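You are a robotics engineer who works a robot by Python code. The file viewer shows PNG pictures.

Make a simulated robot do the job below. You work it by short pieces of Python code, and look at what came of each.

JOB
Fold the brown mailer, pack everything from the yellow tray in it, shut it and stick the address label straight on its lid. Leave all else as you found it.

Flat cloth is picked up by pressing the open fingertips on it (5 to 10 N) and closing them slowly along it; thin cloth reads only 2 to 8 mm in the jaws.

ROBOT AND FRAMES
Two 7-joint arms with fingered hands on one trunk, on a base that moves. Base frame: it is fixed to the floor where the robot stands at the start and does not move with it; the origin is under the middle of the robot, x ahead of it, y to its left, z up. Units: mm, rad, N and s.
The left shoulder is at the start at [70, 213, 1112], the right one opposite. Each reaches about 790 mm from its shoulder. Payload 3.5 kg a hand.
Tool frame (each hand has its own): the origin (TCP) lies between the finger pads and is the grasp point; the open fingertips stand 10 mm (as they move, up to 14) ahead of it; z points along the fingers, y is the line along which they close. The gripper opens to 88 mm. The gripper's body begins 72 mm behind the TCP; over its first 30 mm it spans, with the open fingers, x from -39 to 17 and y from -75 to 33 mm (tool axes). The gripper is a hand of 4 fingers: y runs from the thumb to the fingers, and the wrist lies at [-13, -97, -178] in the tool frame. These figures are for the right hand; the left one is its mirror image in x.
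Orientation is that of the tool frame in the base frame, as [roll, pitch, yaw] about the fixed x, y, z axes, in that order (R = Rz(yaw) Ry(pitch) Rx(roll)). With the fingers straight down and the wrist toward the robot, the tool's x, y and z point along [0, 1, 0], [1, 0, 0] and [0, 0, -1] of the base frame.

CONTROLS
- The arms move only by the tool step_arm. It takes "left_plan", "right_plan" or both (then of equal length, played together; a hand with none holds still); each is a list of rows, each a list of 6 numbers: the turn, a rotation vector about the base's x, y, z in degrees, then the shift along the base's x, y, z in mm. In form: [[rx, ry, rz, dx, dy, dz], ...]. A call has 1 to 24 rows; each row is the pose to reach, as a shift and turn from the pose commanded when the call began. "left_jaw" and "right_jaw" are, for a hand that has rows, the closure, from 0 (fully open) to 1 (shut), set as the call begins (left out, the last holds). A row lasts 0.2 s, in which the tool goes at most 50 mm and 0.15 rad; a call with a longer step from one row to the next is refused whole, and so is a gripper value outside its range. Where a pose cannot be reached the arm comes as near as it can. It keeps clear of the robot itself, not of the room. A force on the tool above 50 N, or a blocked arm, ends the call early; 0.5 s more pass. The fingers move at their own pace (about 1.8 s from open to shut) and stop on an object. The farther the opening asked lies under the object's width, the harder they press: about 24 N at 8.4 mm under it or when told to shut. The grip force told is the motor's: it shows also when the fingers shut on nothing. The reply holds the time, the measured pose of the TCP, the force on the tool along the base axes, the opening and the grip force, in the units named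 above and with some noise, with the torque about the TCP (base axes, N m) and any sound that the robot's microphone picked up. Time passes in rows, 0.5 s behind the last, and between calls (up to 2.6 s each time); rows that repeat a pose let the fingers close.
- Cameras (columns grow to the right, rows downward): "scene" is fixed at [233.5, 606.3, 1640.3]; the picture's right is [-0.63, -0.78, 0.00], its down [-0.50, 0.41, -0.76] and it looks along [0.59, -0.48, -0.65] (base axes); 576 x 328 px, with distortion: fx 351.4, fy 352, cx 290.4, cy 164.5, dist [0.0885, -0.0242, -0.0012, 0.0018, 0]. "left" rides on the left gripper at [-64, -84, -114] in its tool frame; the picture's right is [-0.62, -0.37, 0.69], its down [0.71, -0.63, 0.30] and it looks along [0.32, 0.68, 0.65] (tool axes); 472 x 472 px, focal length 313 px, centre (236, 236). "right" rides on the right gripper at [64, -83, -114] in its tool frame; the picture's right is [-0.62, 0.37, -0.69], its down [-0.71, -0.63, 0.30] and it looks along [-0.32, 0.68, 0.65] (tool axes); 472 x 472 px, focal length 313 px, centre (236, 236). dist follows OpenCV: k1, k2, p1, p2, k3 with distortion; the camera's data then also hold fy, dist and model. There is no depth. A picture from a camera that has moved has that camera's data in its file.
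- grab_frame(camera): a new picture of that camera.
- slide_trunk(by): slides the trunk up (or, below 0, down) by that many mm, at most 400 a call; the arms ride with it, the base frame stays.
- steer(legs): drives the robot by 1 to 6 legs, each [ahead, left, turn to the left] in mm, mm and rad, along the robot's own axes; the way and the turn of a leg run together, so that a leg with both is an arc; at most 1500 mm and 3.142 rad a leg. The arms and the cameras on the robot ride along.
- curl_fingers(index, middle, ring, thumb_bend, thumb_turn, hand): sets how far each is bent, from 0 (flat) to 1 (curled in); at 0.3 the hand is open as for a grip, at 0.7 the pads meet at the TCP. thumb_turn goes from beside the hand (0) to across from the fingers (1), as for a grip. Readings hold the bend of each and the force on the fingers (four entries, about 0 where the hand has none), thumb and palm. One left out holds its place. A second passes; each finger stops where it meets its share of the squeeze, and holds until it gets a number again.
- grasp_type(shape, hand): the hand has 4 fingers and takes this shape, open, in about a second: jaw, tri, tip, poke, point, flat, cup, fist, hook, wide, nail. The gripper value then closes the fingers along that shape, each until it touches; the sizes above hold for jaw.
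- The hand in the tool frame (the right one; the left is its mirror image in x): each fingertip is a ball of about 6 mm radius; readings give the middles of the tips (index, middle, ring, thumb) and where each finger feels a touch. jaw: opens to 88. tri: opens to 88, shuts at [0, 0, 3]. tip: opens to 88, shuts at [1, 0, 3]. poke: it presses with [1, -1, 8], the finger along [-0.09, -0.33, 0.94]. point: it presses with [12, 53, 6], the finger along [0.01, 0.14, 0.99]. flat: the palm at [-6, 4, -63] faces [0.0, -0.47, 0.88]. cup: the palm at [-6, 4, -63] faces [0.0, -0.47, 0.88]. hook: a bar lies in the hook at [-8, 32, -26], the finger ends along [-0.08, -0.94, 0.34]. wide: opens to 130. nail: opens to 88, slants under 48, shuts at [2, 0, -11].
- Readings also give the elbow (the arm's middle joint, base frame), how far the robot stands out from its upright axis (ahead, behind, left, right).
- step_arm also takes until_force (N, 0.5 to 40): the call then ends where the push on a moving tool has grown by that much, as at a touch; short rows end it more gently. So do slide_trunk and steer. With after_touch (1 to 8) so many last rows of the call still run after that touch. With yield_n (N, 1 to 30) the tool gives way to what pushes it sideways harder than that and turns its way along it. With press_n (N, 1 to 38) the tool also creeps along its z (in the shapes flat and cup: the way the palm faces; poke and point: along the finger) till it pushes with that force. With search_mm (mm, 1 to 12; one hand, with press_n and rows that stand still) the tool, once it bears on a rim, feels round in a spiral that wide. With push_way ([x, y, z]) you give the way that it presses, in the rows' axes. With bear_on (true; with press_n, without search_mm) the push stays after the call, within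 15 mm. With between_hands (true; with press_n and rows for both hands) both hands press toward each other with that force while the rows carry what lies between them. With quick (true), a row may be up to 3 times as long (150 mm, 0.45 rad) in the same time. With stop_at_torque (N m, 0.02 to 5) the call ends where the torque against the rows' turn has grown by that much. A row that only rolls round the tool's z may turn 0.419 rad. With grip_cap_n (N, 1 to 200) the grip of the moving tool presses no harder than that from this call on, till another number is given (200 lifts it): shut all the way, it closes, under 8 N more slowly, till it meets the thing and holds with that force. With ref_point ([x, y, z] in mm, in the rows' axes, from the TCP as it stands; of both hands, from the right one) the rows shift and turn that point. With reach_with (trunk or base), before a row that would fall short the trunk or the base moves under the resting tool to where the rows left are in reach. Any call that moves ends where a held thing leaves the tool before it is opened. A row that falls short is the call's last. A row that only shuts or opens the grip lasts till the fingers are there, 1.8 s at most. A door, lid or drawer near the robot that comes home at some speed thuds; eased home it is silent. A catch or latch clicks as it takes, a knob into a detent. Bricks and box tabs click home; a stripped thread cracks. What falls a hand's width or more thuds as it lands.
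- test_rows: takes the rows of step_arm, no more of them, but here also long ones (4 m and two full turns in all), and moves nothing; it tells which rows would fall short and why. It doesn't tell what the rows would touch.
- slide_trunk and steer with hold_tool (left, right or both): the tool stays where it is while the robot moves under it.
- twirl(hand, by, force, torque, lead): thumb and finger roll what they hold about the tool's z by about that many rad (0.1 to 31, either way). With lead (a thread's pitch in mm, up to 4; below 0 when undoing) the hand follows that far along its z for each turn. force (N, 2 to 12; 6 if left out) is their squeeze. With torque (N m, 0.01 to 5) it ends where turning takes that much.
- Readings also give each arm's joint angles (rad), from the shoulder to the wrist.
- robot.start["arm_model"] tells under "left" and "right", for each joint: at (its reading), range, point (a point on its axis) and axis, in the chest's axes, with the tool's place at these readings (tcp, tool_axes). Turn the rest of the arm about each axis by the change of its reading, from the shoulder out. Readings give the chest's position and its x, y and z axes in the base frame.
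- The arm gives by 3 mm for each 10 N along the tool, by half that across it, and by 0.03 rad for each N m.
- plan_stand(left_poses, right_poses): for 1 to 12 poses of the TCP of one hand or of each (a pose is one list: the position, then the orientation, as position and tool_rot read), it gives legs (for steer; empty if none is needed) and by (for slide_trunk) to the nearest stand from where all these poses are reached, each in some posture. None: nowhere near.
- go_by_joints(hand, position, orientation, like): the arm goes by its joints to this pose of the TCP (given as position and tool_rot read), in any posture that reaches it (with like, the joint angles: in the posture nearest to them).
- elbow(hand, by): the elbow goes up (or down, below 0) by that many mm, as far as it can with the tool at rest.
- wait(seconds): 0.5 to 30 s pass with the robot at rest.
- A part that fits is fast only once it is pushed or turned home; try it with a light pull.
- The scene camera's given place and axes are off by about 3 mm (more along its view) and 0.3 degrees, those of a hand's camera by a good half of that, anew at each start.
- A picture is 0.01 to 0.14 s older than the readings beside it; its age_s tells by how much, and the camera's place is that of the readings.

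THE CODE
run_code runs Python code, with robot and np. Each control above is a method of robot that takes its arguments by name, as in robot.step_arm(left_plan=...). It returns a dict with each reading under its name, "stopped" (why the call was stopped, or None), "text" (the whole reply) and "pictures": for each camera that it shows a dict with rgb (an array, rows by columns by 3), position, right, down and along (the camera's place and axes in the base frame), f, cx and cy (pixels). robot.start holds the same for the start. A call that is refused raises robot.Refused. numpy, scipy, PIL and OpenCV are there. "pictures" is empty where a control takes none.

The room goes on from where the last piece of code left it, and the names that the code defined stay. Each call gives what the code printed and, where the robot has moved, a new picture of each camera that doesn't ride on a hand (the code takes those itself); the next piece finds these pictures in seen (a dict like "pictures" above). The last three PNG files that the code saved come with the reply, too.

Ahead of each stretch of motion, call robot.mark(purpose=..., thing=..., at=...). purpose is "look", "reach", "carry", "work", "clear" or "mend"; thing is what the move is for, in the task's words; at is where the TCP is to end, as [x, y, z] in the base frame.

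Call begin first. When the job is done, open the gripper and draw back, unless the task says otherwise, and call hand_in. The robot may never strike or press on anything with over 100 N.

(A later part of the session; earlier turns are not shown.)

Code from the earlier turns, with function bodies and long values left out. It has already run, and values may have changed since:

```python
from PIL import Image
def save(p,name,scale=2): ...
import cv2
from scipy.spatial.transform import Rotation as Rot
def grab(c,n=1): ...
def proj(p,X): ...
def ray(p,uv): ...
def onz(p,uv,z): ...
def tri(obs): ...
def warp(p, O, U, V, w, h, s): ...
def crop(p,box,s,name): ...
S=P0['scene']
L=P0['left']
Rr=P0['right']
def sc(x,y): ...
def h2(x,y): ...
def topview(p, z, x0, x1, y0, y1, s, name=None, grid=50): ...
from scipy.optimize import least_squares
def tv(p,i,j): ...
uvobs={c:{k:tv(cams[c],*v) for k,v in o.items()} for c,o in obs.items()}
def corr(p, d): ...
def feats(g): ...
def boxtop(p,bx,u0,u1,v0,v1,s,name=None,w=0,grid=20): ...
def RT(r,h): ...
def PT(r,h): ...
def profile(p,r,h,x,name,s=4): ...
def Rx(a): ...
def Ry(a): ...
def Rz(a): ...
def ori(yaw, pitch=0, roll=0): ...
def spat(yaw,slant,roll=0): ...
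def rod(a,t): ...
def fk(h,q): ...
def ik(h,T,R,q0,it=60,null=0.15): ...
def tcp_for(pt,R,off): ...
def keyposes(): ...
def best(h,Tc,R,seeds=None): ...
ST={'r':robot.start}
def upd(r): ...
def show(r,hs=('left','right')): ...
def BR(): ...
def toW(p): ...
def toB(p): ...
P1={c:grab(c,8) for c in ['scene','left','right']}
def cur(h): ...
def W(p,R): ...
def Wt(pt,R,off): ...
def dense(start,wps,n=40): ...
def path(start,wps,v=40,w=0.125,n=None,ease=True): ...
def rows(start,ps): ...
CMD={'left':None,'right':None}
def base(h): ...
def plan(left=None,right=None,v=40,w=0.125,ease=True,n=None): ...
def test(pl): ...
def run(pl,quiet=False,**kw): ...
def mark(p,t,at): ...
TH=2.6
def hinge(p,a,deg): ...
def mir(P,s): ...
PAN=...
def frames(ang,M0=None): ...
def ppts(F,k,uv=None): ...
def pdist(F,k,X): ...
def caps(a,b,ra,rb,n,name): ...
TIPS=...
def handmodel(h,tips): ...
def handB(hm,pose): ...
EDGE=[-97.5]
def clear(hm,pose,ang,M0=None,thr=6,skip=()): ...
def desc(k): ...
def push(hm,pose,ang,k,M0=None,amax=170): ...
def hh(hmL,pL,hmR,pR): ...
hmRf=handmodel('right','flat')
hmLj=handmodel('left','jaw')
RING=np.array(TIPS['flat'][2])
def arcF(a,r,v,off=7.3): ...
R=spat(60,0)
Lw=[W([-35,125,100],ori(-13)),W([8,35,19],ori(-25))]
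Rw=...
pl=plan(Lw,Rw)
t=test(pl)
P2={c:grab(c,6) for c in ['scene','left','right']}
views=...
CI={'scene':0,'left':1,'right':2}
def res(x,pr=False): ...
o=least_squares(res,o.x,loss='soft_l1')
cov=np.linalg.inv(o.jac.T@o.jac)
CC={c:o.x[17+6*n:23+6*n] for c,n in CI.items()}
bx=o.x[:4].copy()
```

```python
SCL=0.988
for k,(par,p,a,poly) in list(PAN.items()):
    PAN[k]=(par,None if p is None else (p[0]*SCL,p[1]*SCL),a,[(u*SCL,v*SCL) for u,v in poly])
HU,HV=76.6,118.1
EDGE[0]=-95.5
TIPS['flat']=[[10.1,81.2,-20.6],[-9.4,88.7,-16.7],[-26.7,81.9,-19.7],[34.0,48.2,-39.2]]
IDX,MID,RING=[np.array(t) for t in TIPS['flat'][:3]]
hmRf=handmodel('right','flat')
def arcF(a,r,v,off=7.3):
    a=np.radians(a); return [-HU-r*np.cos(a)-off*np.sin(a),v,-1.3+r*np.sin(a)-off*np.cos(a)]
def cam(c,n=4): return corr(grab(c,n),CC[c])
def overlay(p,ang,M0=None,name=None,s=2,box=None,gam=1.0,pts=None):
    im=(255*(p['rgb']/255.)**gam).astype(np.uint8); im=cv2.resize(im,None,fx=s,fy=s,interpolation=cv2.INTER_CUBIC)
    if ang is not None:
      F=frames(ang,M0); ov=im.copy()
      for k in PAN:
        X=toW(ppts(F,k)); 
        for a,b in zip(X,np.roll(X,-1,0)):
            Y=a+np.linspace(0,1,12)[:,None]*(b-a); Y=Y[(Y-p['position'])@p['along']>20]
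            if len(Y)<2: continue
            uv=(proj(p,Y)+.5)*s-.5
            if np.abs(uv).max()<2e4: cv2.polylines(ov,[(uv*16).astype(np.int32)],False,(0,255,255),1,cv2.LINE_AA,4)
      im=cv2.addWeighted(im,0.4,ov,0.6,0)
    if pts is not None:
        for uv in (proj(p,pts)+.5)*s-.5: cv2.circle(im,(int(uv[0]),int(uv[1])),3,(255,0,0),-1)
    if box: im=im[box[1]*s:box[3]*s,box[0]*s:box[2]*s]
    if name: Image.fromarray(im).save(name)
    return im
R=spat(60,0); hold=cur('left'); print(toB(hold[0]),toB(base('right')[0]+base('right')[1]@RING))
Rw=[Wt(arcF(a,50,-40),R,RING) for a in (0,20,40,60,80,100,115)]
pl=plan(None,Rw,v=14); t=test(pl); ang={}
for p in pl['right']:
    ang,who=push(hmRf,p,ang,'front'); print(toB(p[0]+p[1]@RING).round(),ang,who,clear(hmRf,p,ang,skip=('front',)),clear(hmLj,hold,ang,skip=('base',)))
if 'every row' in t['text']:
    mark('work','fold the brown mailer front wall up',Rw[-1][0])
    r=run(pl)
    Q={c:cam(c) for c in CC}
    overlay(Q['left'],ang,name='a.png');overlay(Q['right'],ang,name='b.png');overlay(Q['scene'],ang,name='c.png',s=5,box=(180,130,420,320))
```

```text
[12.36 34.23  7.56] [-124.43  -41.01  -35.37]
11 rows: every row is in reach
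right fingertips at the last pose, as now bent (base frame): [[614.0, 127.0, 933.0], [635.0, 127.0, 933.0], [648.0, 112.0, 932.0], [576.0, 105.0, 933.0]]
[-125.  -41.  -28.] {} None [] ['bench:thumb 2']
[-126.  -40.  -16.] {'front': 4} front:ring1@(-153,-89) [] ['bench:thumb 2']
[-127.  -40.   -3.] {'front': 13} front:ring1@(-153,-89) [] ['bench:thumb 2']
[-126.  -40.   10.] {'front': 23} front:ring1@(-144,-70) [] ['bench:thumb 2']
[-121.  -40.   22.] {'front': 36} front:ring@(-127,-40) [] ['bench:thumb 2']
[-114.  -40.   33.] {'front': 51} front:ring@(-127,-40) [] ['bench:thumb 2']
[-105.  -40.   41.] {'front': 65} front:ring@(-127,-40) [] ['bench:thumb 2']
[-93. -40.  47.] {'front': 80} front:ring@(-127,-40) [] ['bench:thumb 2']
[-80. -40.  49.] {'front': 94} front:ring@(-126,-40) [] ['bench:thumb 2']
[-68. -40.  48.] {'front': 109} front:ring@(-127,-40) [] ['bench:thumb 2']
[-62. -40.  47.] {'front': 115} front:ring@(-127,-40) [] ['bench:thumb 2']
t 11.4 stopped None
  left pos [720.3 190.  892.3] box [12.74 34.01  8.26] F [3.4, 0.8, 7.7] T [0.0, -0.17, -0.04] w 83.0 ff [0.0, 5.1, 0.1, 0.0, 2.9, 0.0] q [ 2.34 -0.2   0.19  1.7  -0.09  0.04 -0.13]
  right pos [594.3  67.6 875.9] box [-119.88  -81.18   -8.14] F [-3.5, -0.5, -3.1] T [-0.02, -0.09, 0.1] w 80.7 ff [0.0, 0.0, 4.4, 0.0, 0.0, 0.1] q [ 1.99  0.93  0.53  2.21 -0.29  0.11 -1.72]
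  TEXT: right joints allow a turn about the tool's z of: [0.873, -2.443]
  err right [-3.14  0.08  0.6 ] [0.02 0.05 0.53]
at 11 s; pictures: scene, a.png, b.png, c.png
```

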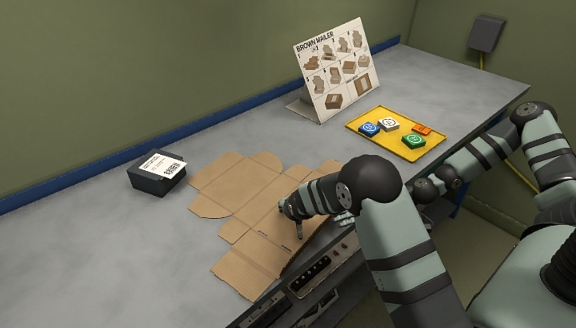

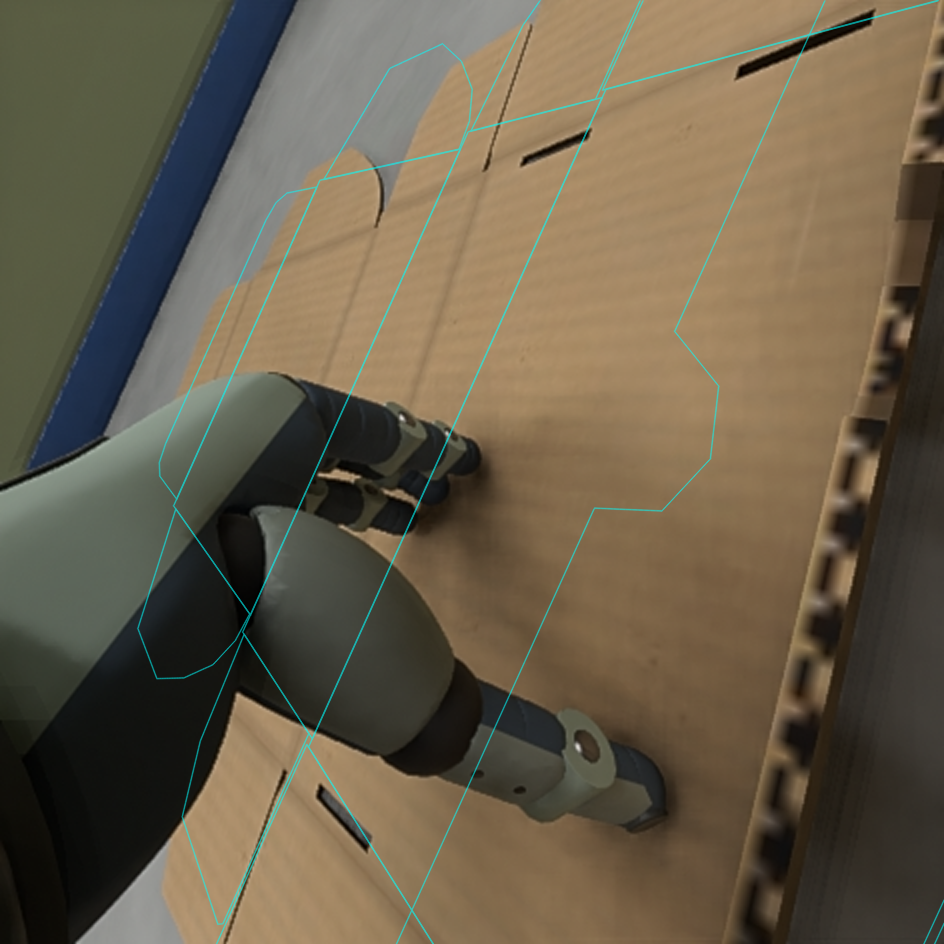

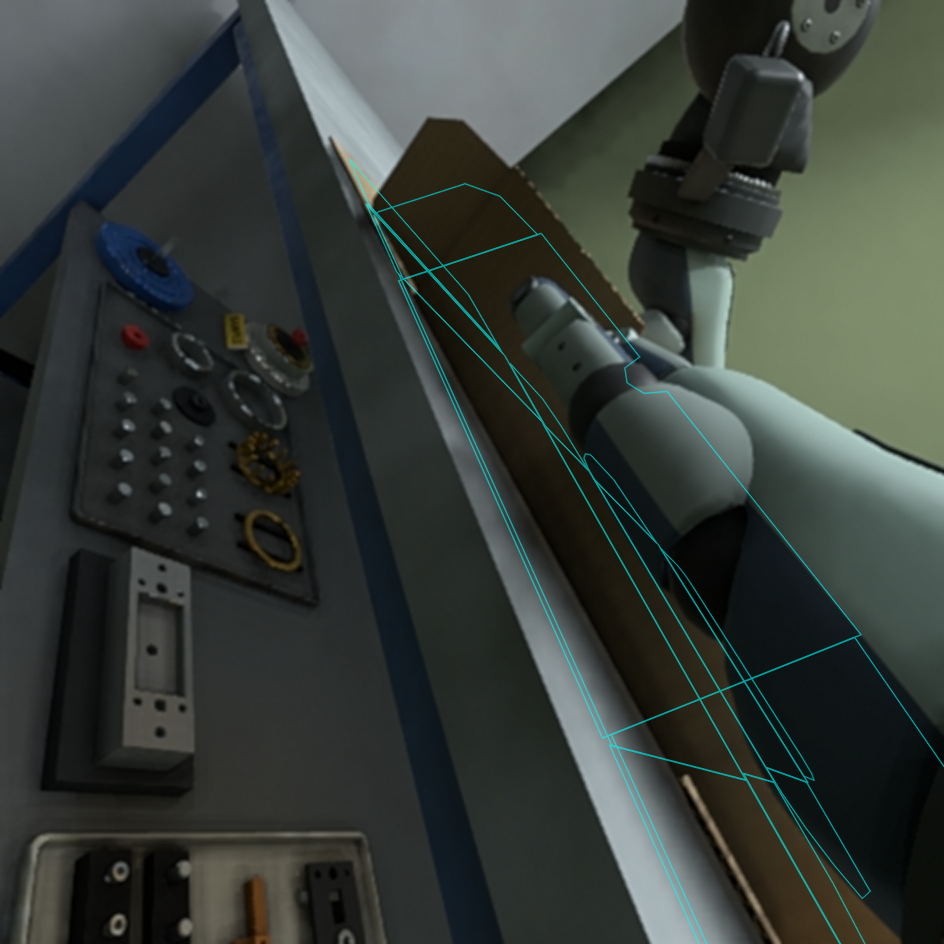

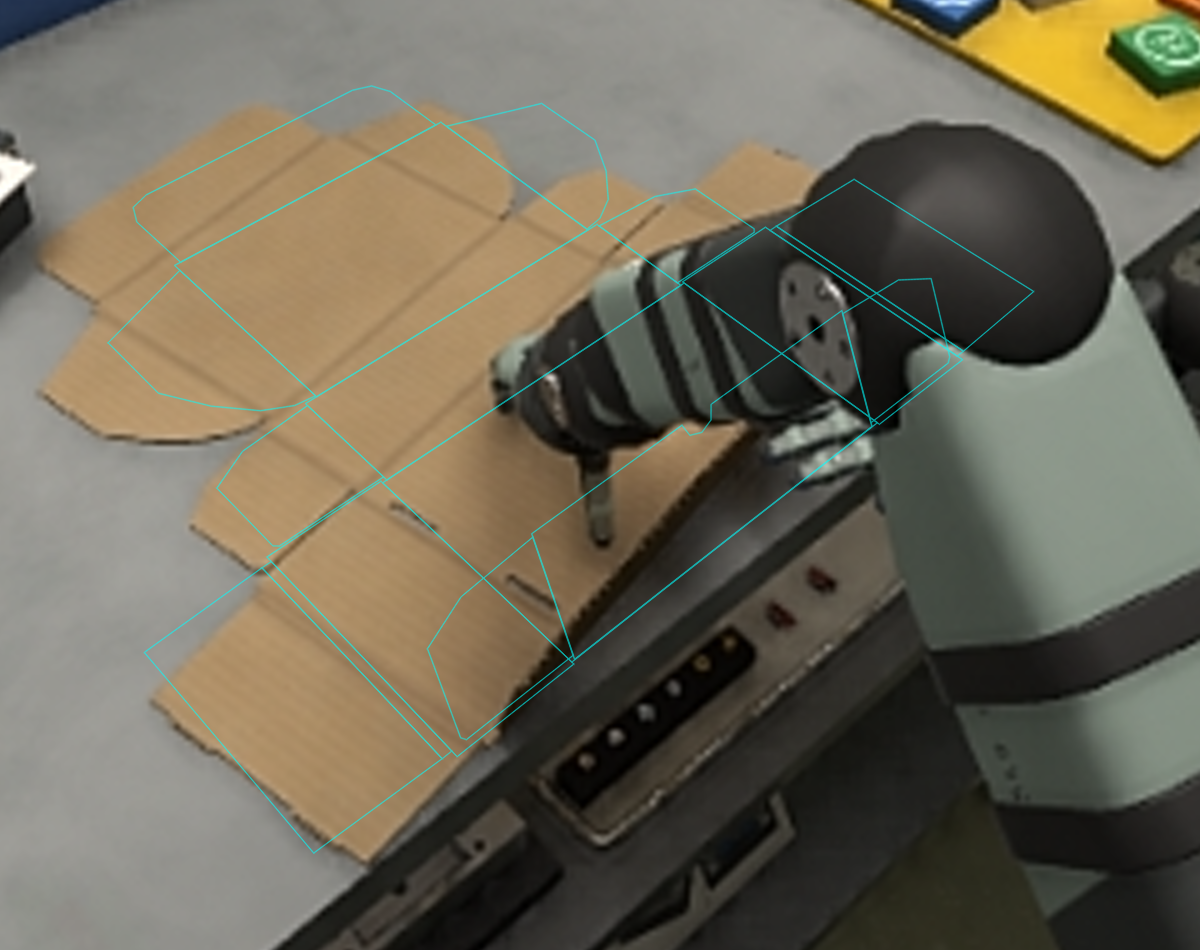

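```python
FT={}
for s,n in ((1,'L'),(-1,'R')):
    FT.update({'s'+n+'1':('base',40.4,111.5*s),'s'+n+'2':('base',-40.4,111.5*s),'cB'+n:('base',78.5,115.4*s),'cF'+n:('base',-78.5,115.4*s),
    'd'+n:('lid',153.3,107.7*s),'dc'+n:('dust'+n,269.5,173.3*s),'dm'+n:('dust'+n,215.5,173.3*s),'iB'+n:('in'+n,70.8,272*s),'iF'+n:('in'+n,-70.8,272*s),
    'w'+n:('front',-152.3,115*s),'n'+n:('front',-152.3,11*s),'fe1'+n:('fe'+n,-134,187*s),'fe2'+n:('fe'+n,-146.5,162*s),'fe0'+n:('fe'+n,-80,186.5*s),
    'be1'+n:('be'+n,134,187*s),'be2'+n:('be'+n,146.5,162*s),'be0'+n:('be'+n,80,186.5*s),'lc'+n:('lid',300.5,105*s),'oB'+n:('out'+n,78,193.6*s),'oF'+n:('out'+n,-78,193.6*s),
    'bt'+n:('back',151,115*s),'tk'+n:('tuck',365,96.5*s)})
def M6(x):
    M=np.eye(4); M[:3,:3]=Rot.from_euler('xyz',[x[3],x[4],x[5]],degrees=True).as_matrix(); M[:3,3]=x[:3]; return M
def fitbox(obs,ang,free,x0=(0,0,0,0,0,0),flat=False,sig=(50,50,10,10,10,30)):
    x0=np.array(x0,float); sig=np.array(sig,float)
    if flat: sig[2:5]=0.05
    def rs(x,pr=False):
        a=dict(ang); a.update(zip(free,x[6:])); F=frames(a,M6(x)); r=[]
        for p,ob in obs:
            for k,uv in ob.items():
                f=FT[k] if isinstance(k,str) else k
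                e=proj(p,toW(ppts(F,f[0],f[1:])))[0]-uv; r+=list(e)
                if pr and np.abs(e).max()>2: print('  resid',k,e)
        return np.r_[r,(x[:6]-x0)/sig,(x[6:]-[ang.get(k,0) for k in free])/40]
    o=least_squares(rs,np.r_[x0,[ang.get(k,0) for k in free]],loss='soft_l1',x_scale=1.0); rs(o.x,True)
    a=dict(ang); a.update({k:round(float(v),1) for k,v in zip(free,o.x[6:])}); print('pose',o.x[:6],a); return o.x[:6],a
def H(d,s=2,o=(0,0)): return {k:(o[0]+(x+.5)/s-.5,o[1]+(y+.5)/s-.5) for k,(x,y) in d.items()}
obs=[(Q['left'],H({'sR1':(556,148),'sR2':(806,45),'cBR':(486,170),'dR':(377,226),'sL1':(345,819),'cBL':(285,772),'nL':(850,418),'nR':(903,163)})),
(Q['scene'],H({'sL1':(413,516),'sL2':(531,590),'cBL':(356,490),'dL':(268,421),'dR':(503,216),'dcL':(40,391),'iBL':(153,703),'iFL':(368,862),'iBR':(751,142)},5,(180,130))),
(Q['right'],H({'fe1L':(428,119),'fe2L':(463,121),'wL':(513,167),'iFL':(331,138)}))]
x6,ang=fitbox(obs,{'front':60},['front','back','outL','outR'])
overlay(Q['left'],ang,M6(x6),name='a.png');overlay(Q['right'],ang,M6(x6),name='b.png');overlay(Q['scene'],ang,M6(x6),name='c.png',s=5,box=(180,130,420,320))
print(ST['r']['text'])
```

```text
resid nR [ 2.04 -0.56]
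  resid fe1L [2.09 1.88]
  resid fe2L [2.51 2.63]
  resid wL [3.58 1.28]
pose [26.98  3.89  0.6  -0.24  0.62 10.76] {'front': 75.0, 'back': 0.5, 'outL': 0.5, 'outR': -1.3}
clock: 11.4
left_position: [720.3, 190.0, 892.3]
left_tool_rot: [3.131, -0.002, 1.193]
left_ft_force: [3.4, 0.8, 7.7]
left_still pressing with: 10
left_wrist_torque: [0.0, -0.17, -0.04]
left_gripper_width: 83.0
left_grasp_force: 0.1
left_shape: jaw
left_bend: [0.3, 0.29, 0.3, 0.34, 1.0]
left_finger forces: [0.0, 5.1, 0.1, 0.0, 2.9, 0.0]
left_fingertips: [[-5.0, 48.9, 1.8], [9.0, 51.7, 3.2], [22.8, 50.2, -0.6], [-0.6, -49.1, 0.8]]
left_touch: [-, [7.1, 53.7, 9.2], -, [-1.5, -49.7, 5.8]]
left_joint angles: [2.34, -0.201, 0.194, 1.702, -0.094, 0.035, -0.131]
left_elbow: [442.1, 286.5, 1294.5]
right_position: [594.3, 67.6, 875.9]
right_tool_rot: [2.653, -0.001, 2.683]
right_ft_force: [-3.5, -0.5, -3.1]
right_wrist_torque: [-0.02, -0.09, 0.1]
right_gripper_width: 80.7
right_grasp_force: 0.2
right_shape: flat
right_bend: [0.0, 0.0, 0.0, 0.32, 0.0]
right_finger forces: [0.0, 0.0, 4.4, 0.0, 0.0, 0.1]
right_fingertips: [[10.1, 81.2, -20.6], [-9.4, 88.7, -16.7], [-26.9, 84.8, -21.5], [34.0, 48.2, -39.2]]
right_touch: [-, -, [-31.1, 89.7, -22.3], -]
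right_joint angles: [1.988, 0.93, 0.531, 2.215, -0.29, 0.108, -1.723]
right_elbow: [432.4, -302.0, 1164.6]
right joints allow a turn about the tool's z of: [0.873, -2.443]
trunk travel left (down, up): [-675.0, 165.0]
robot x, y, heading: [153.8, 120.7, 0.057]
stands out: [634.0, 265.0, 274.0, 519.0]
chest position: [158.6, 120.1, 1111.8]
chest axes: [[0.9982, 0.0607, -0.0022], [-0.0607, 0.9982, 0.0015], [0.0023, -0.0014, 1.0]]
at 11 s; pictures: a.png, b.png, c.png
```

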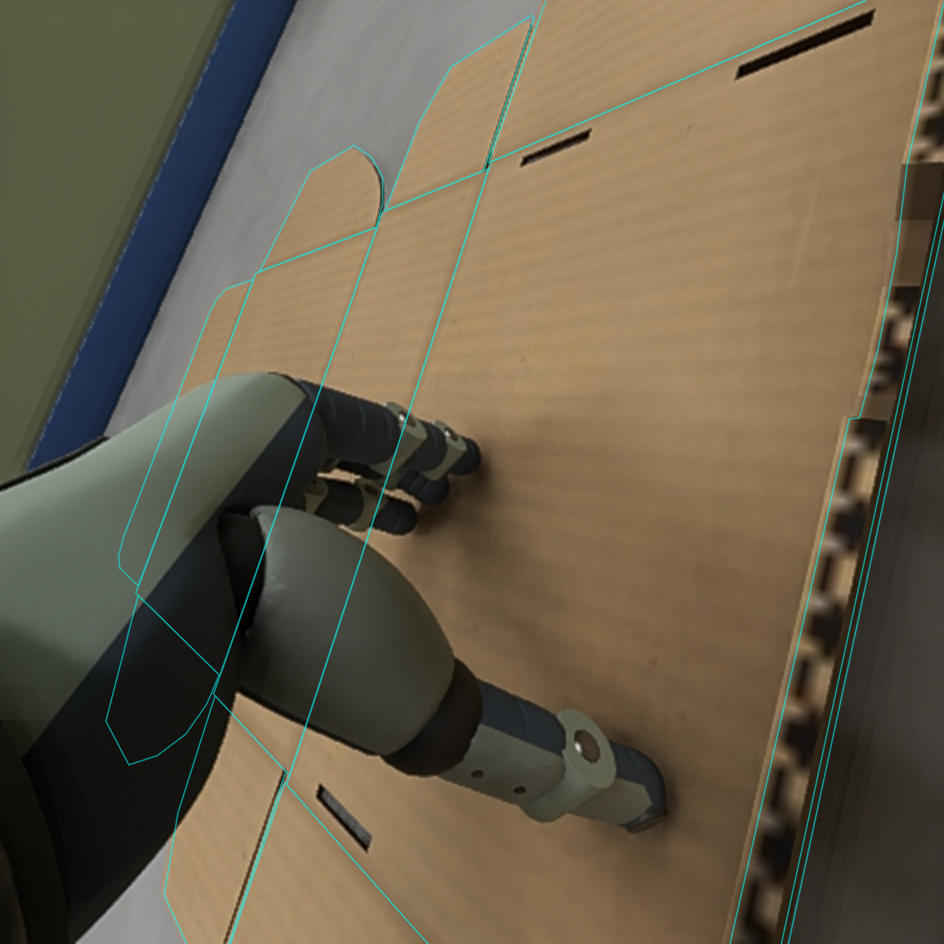

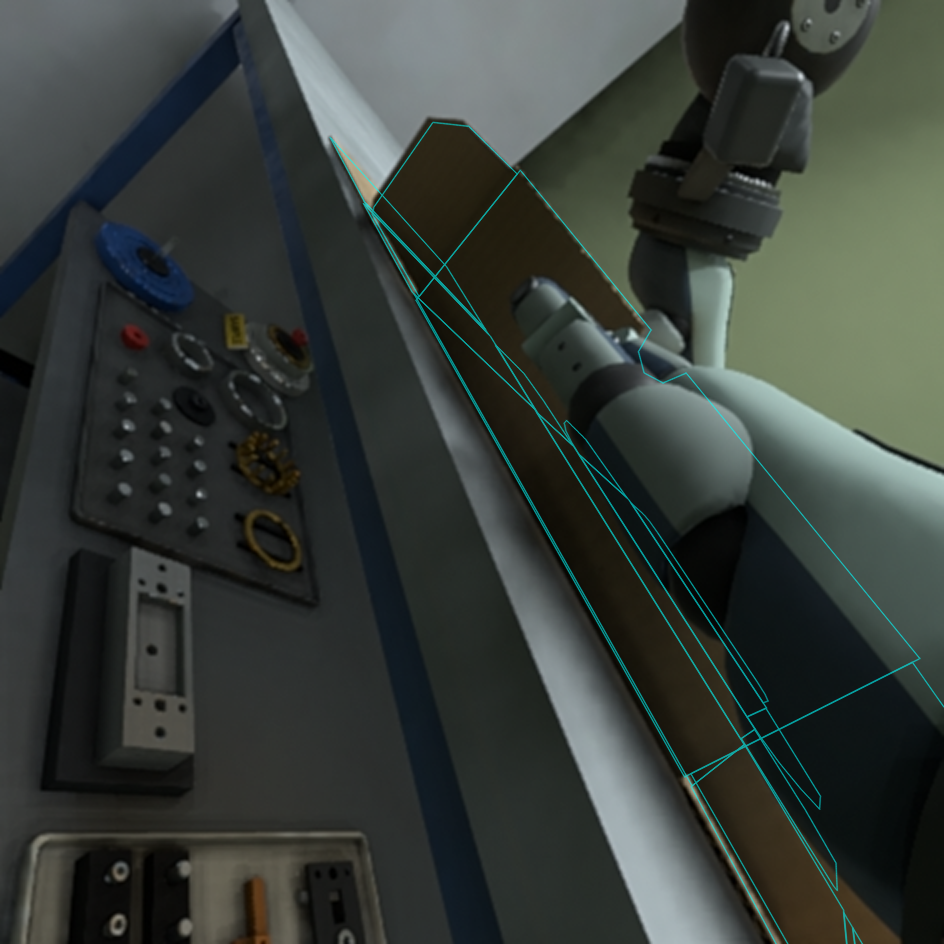

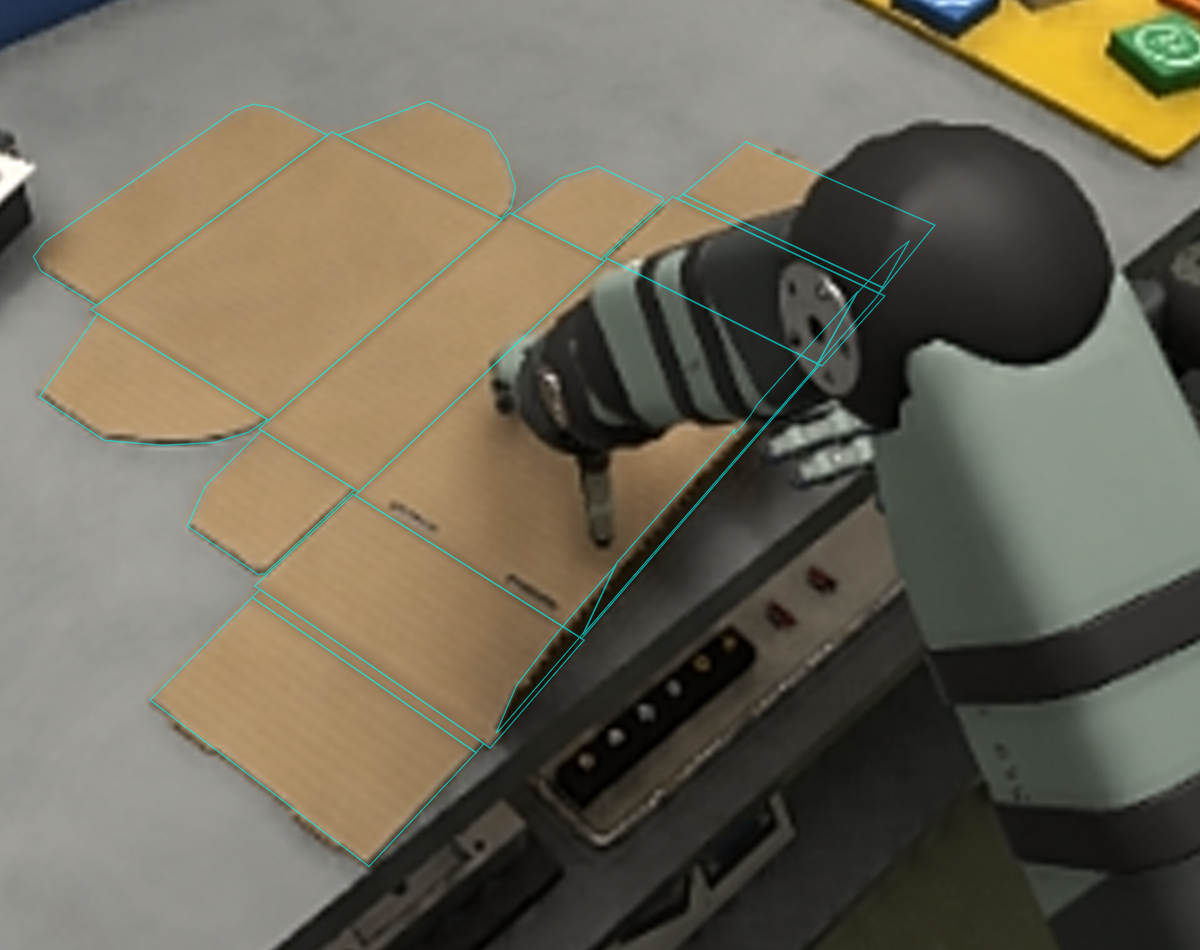

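```python
BF=bx.copy()
def toN(p): return (np.array(p,float)-BF[:3])@Rz(np.degrees(BF[3]))
def fromN(p): return BF[:3]+np.array(p,float)@Rz(np.degrees(BF[3])).T
def setbox(x6):
    global bx
    c=toW([x6[0],x6[1],0]); bx=np.array([c[0],c[1],BF[2],bx[3]+np.radians(x6[5])]); print('blank in bench frame',toN(bx[:3]),np.degrees(bx[3]-BF[3]))
def clear(hm,pose,ang,M0=None,thr=6,skip=()):
    X=handB(hm,pose);F=frames(ang,M0);out=[]
    for k in PAN:
        if k in skip: continue
        d,l=pdist(F,k,X); d=d-hm[1]; i=d.argmin()
        if d[i]<thr: out.append('%s:%s %.0f@(%.0f,%.0f)'%(k,hm[2][i],d[i],l[i,0],l[i,1]))
    if 'bench' not in skip:
        X=toN(toW(X)); d=np.hypot(np.maximum(EDGE[0]-X[:,0],0),np.maximum(X[:,2]+TH,0))-hm[1]; i=d.argmin()
        if d[i]<thr: out.append('bench:%s %.0f'%(hm[2][i],d[i]))
    return out
def tipsB(h,r=None):
    r=r or ST['r']; return toB(PT(r,h)+np.array(r[h+'_fingertips'])@RT(r,h).T)
setbox(x6); ang={'front':75}
mark('work','hold the brown mailer base down',cur('left')[0])
r=upd(robot.step_arm(left_plan=[[0]*6]*5,press_n=26,bear_on=True)); show(r); print(r['left_bend'],tipsB('left'),tipsB('right'))
R=spat(52,0)
Rw=[Wt(arcF(a,52,v),R,RING) for a,v in ((92,-20),(108,-16),(125,-14))]
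pl=plan(None,Rw,v=10); t=test(pl); hold=cur('left'); a2=dict(ang)
for p in pl['right']:
    a2,who=push(hmRf,p,a2,'front'); print(toB(p[0]+p[1]@RING).round(),a2,who,clear(hmRf,p,a2,skip=('front',)),clear(hmLj,hold,a2,skip=('base','bench')))
```

```text
blank in bench frame [26.98  3.89  0.  ] 10.761416760161485
t 12.9 stopped None
  left pos [720.9 189.5 890. ] box [-7.9  31.62  5.96] F [-3.0, 2.1, 29.1] T [0.02, -0.23, 0.22] w 81.8 ff [0.0, 16.6, 0.0, 0.0, 11.8, 0.1] q [ 2.33 -0.2   0.19  1.7  -0.09  0.07 -0.13]
  right pos [593.2  67.4 875.7] box [-161.27  -56.09   -8.34] F [-2.8, 0.2, -1.9] T [-0.04, -0.05, 0.07] w 80.7 ff [0.0, 0.0, 3.3, 0.0, 0.0, 0.0] q [ 1.98  0.92  0.53  2.2  -0.29  0.1  -1.72]
  TEXT: left joints allow a turn about the tool's z of: [1.571, -0.349]
[0.3, 0.29, 0.3, 0.36, 0.96] [[ 29.24  -0.64   5.79]
 [ 40.47   9.68   4.54]
 [ 46.23  21.39   8.31]
 [-51.89  59.05   4.01]] [[-129.08   -2.33   48.17]
 [-108.75   -8.53   48.36]
 [ -98.56  -26.18   48.28]
 [-171.83  -15.68   48.86]]
6 rows: every row is in reach
right fingertips at the last pose, as now bent (base frame): [[652.0, 148.0, 931.0], [673.0, 149.0, 931.0], [688.0, 134.0, 932.0], [615.0, 124.0, 932.0]]
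[-92. -24.  49.] {'front': 82} front:ring@(-129,-24) [] []
[-84. -20.  51.] {'front': 91} front:ring@(-129,-20) [] []
[-75. -18.  51.] {'front': 101} front:ring@(-128,-18) [] []
[-65. -16.  50.] {'front': 111} front:ring@(-129,-16) [] ['front:thumb1 -3@(-154,38)']
[-57. -14.  47.] {'front': 121} front:ring@(-129,-14) [] ['front:thumb1 -12@(-156,38)']
[-53. -14.  45.] {'front': 125} front:ring@(-129,-14) [] ['front:thumb1 -14@(-147,41)']
at 13 s; pictures: scene
```

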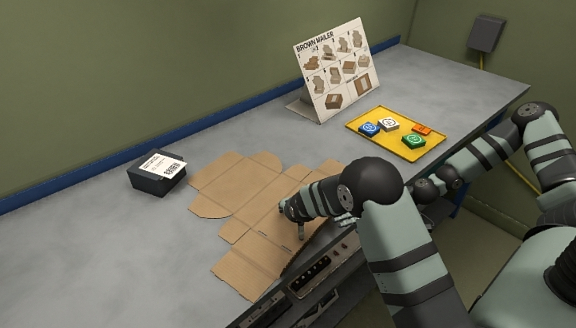

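```python
Rw=[Wt(arcF(a,52,v),R,RING) for a,v in ((92,-20),(104,-17),(117,-15))]
pl=plan(None,Rw,v=10); pl['right']+=[pl['right'][-1]]*2
mark('work','fold the brown mailer front wall up',Rw[-1][0])
r=run(pl); print(r.get('right_mean force'),tipsB('right'),tipsB('left'))
Q={c:cam(c,3) for c in CC}
hm=handmodel('right',r['right_fingertips']); ang,who=push(hm,cur('right'),{'front':90},'front'); print(ang,who)
overlay(Q['left'],ang,name='a.png');overlay(Q['right'],ang,name='b.png');overlay(Q['scene'],ang,name='c.png',s=5,box=(180,130,420,320));
```

```text
t 14.9 stopped None
  left pos [722.4 188.6 890.3] box [-6.66 30.38  6.26] F [0.8, -1.0, 26.6] T [0.0, -0.3, 0.23] w 79.6 ff [0.1, 15.7, 0.0, 0.0, 10.2, 0.0] q [ 2.33 -0.2   0.19  1.7  -0.09  0.06 -0.12]
  right pos [628.   84.9 880.2] box [-123.28  -47.49   -3.84] F [-2.6, -1.0, 1.6] T [0.16, -0.2, 0.08] w 80.7 ff [0.1, 0.0, 3.2, 0.1, 0.0, 0.1] q [ 1.95  0.83  0.61  2.05 -0.28  0.01 -1.64]
  TEXT: right joints allow a turn about the tool's z of: [0.873, -2.443]
  err right [-3.92  0.76  3.66] [ 0.3  -0.57  0.24]
[-3.05, -1.16, 0.32] [[ -93.9     7.57   52.95]
 [ -73.31    2.31   53.24]
 [ -63.57  -13.96   57.47]
 [-135.99   -7.73   53.37]] [[ 30.64  -1.69   6.09]
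 [ 40.84   9.01   4.51]
 [ 47.52  20.42   8.61]
 [-47.62  59.16   4.18]]
{'front': 110} front:ring@(-136,-14)
at 16 s; pictures: scene, a.png, b.png, c.png
```

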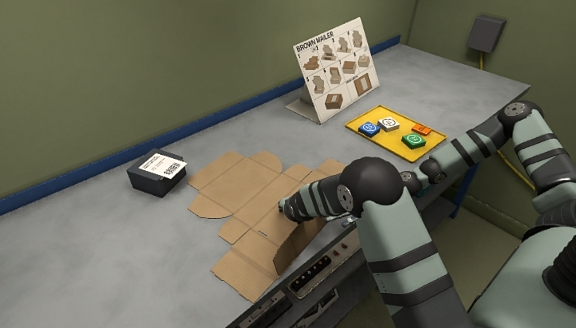

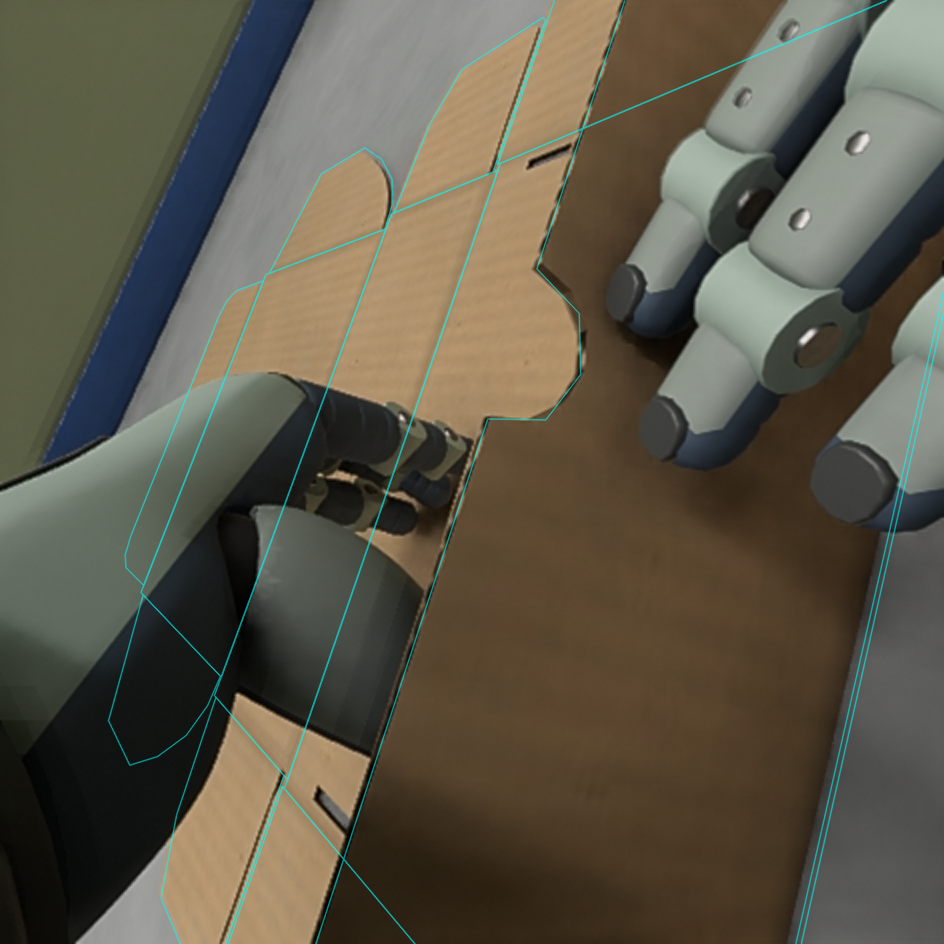

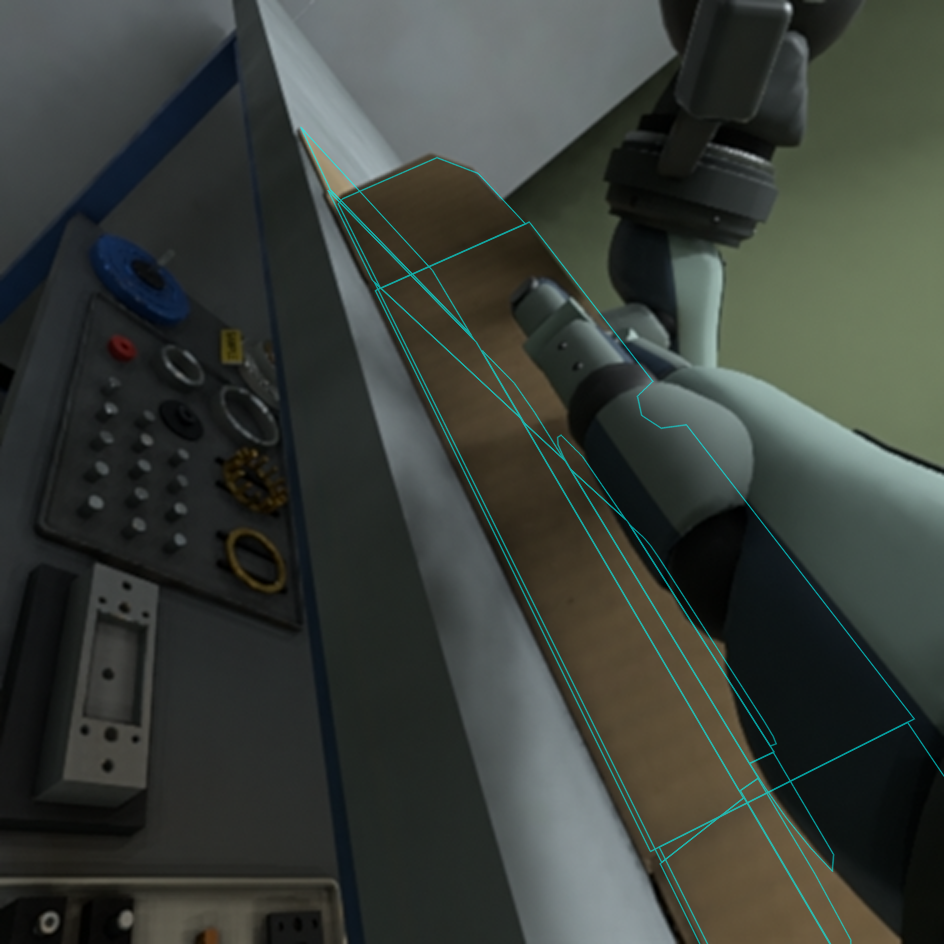

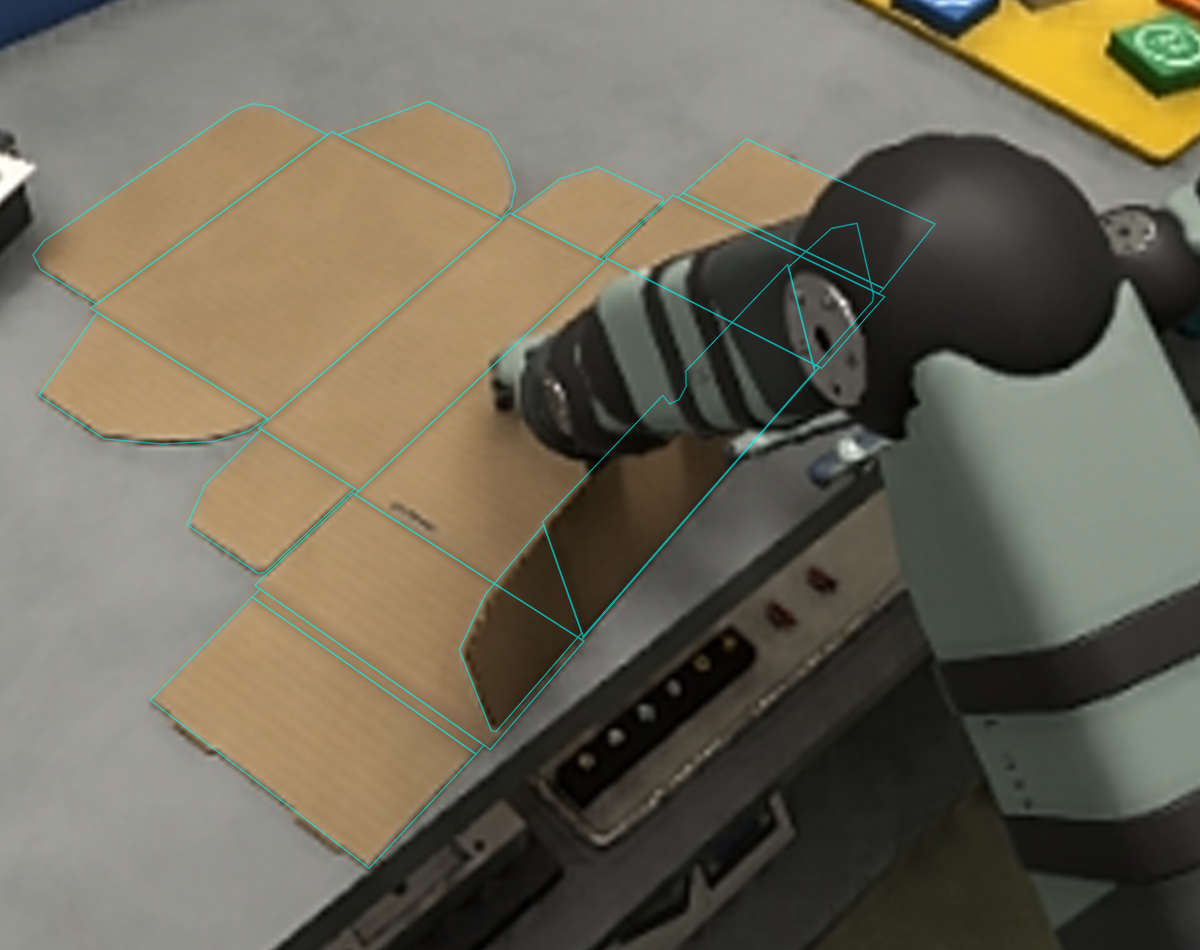

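```python
Rw=[Wt([-88,-22,52],R,RING),Wt([-112,-55,50],R,RING),Wt([-118,-100,48],spat(55,0),RING)]
pl=plan(None,Rw,v=25); t=test(pl)
if 'every row' in t['text']:
    mark('clear','brown mailer front wall',Rw[-1][0])
    r=run(pl)
    Q={c:cam(c,3) for c in CC}; ang={'front':90}
    overlay(Q['left'],ang,name='a.png');overlay(Q['right'],ang,name='b.png');overlay(Q['scene'],ang,name='c.png',s=5,box=(180,130,420,320));
```

```text
6 rows: every row is in reach
right fingertips at the last pose, as now bent (base frame): [[609.0, 47.0, 934.0], [630.0, 49.0, 934.0], [645.0, 35.0, 933.0], [573.0, 21.0, 934.0]]
t 20.0 stopped None
  left pos [723.4 189.  890.2] box [-5.59 30.53  6.16] F [2.1, -1.2, 25.7] T [0.02, -0.31, 0.16] w 79.5 ff [0.0, 15.7, 0.0, 0.1, 10.5, 0.1] q [ 2.33 -0.2   0.19  1.7  -0.09  0.06 -0.13]
  right pos [594.4 -14.1 877.6] box [-179.76 -135.47   -6.44] F [-0.7, 0.2, -1.0] T [0.02, -0.03, -0.01] w 80.7 ff [0.1, 0.0, 0.0, 0.1, 0.1, 0.0] q [ 2.17  1.15  0.38  2.11 -0.16 -0.29 -1.82]
  TEXT: right joints allow a turn about the tool's z of: [1.222, -2.269]
  err right [-3.72  0.88  1.4 ] [-0.21 -0.04  0.27]
at 21 s; pictures: scene, a.png, b.png, c.png
```

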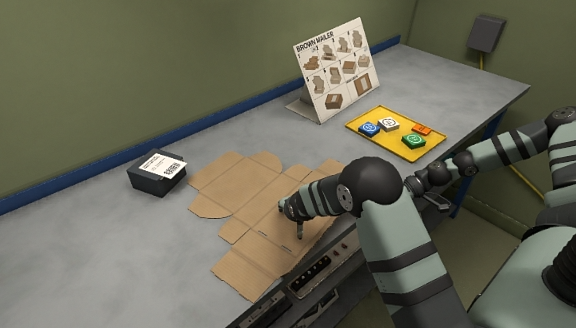

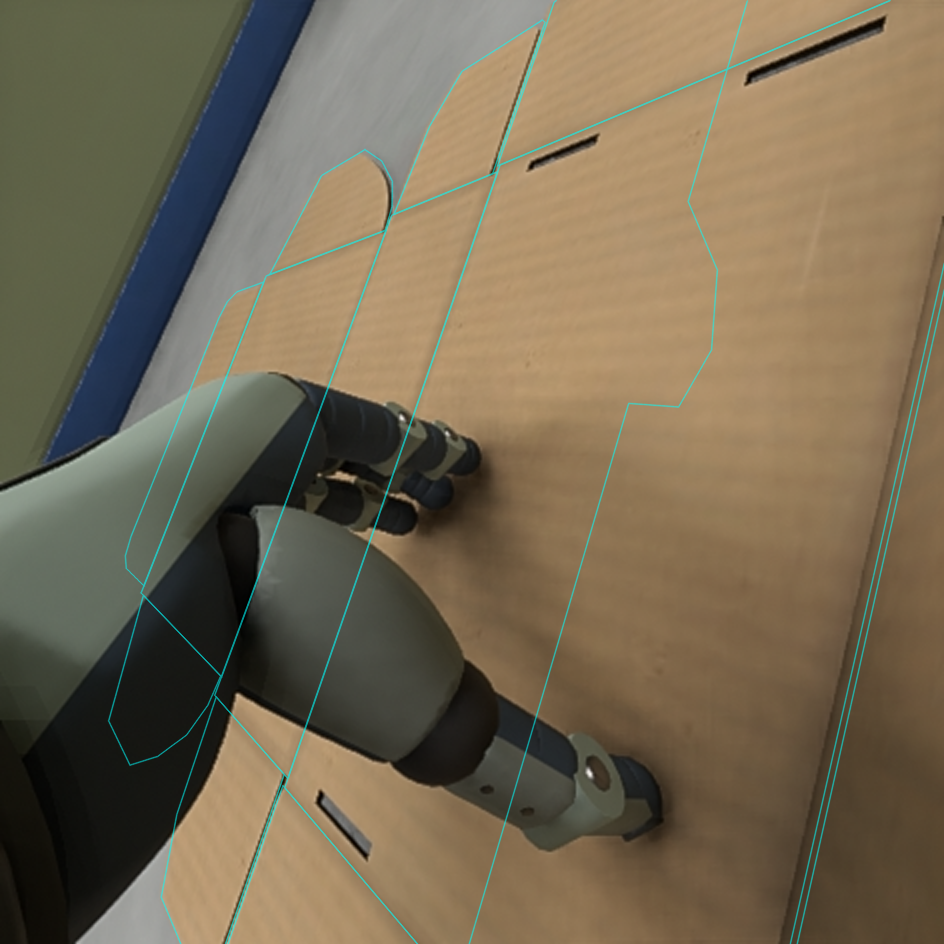

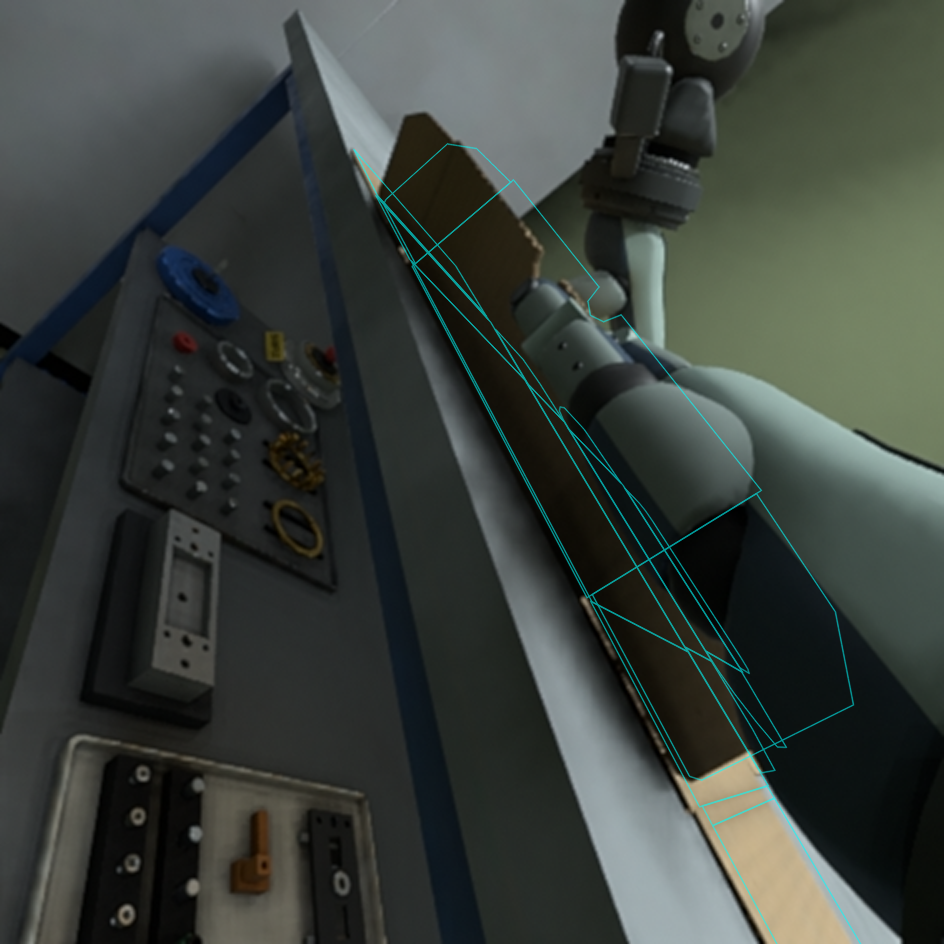

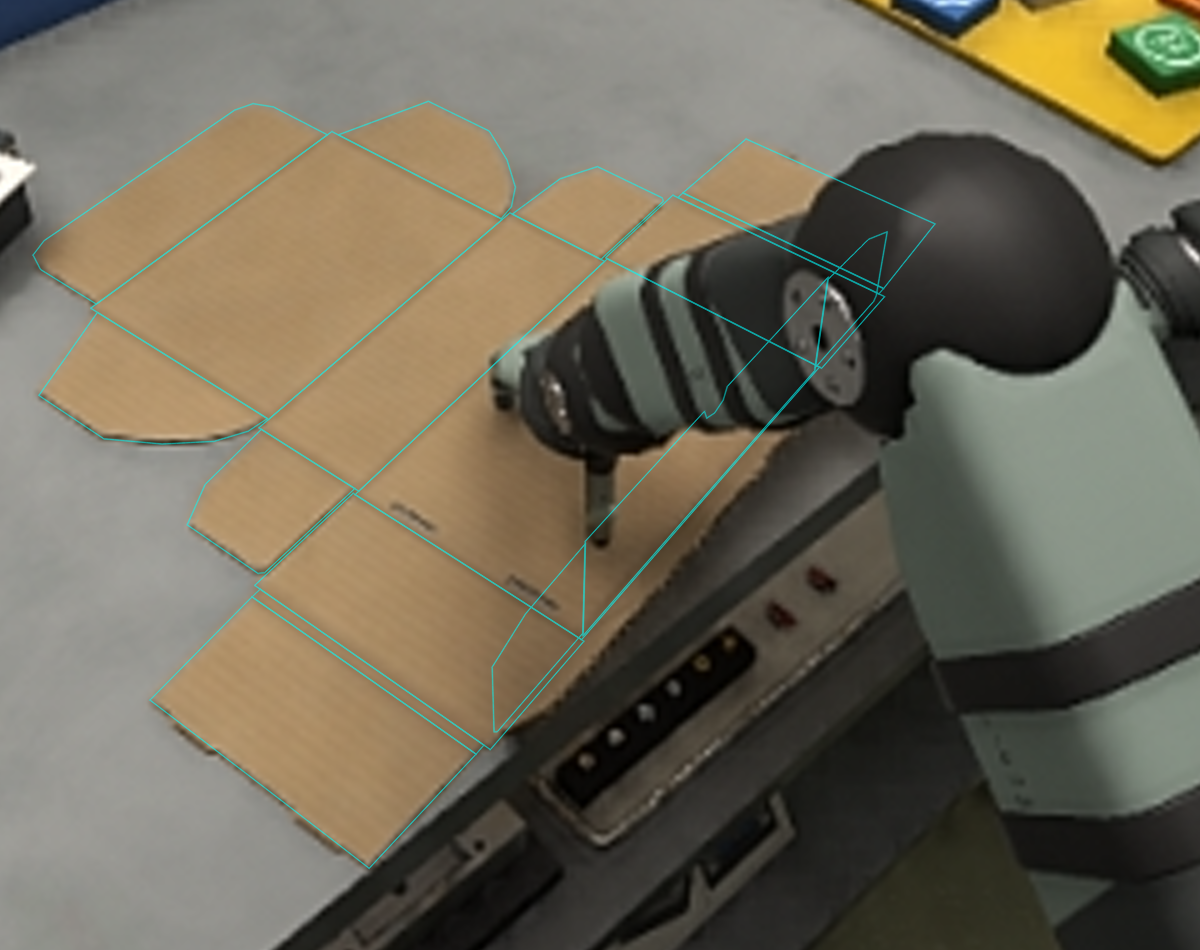

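```python
obs=[(Q['left'],H({'sR1':(563,153),'sR2':(815,51),'cBR':(492,173),'dR':(384,230),'sL1':(344,825),'cBL':(285,775)})),
(Q['scene'],H({'sL1':(413,516),'sL2':(531,590),'cBL':(356,490),'dL':(268,421),'dR':(503,216),'dcL':(40,391),'iBL':(153,703),'iFL':(368,862),'iBR':(751,142)},5,(180,130))),
(Q['right'],H({'fe1L':(405,115),'fe2L':(425,113),'wL':(459,143),'nL':(543,249)}))]
x6,ang=fitbox(obs,{'front':60},['front'],flat=True)
overlay(Q['right'],ang,M6(x6),name='b.png',gam=0.7);overlay(Q['scene'],ang,M6(x6),name='c.png',s=5,box=(180,130,420,320))
print(clear(hmRf,cur('right'),ang,thr=15))
```

```text
resid wL [-0.05 -2.49]
pose [ 0.65 -0.29 -0.01 -0.01 -0.    0.18] {'front': 56.7}
['front:ring 3@(-144,-99)', 'feR:ring 8@(-150,-111)']
at 21 s; pictures: b.png, c.png
```

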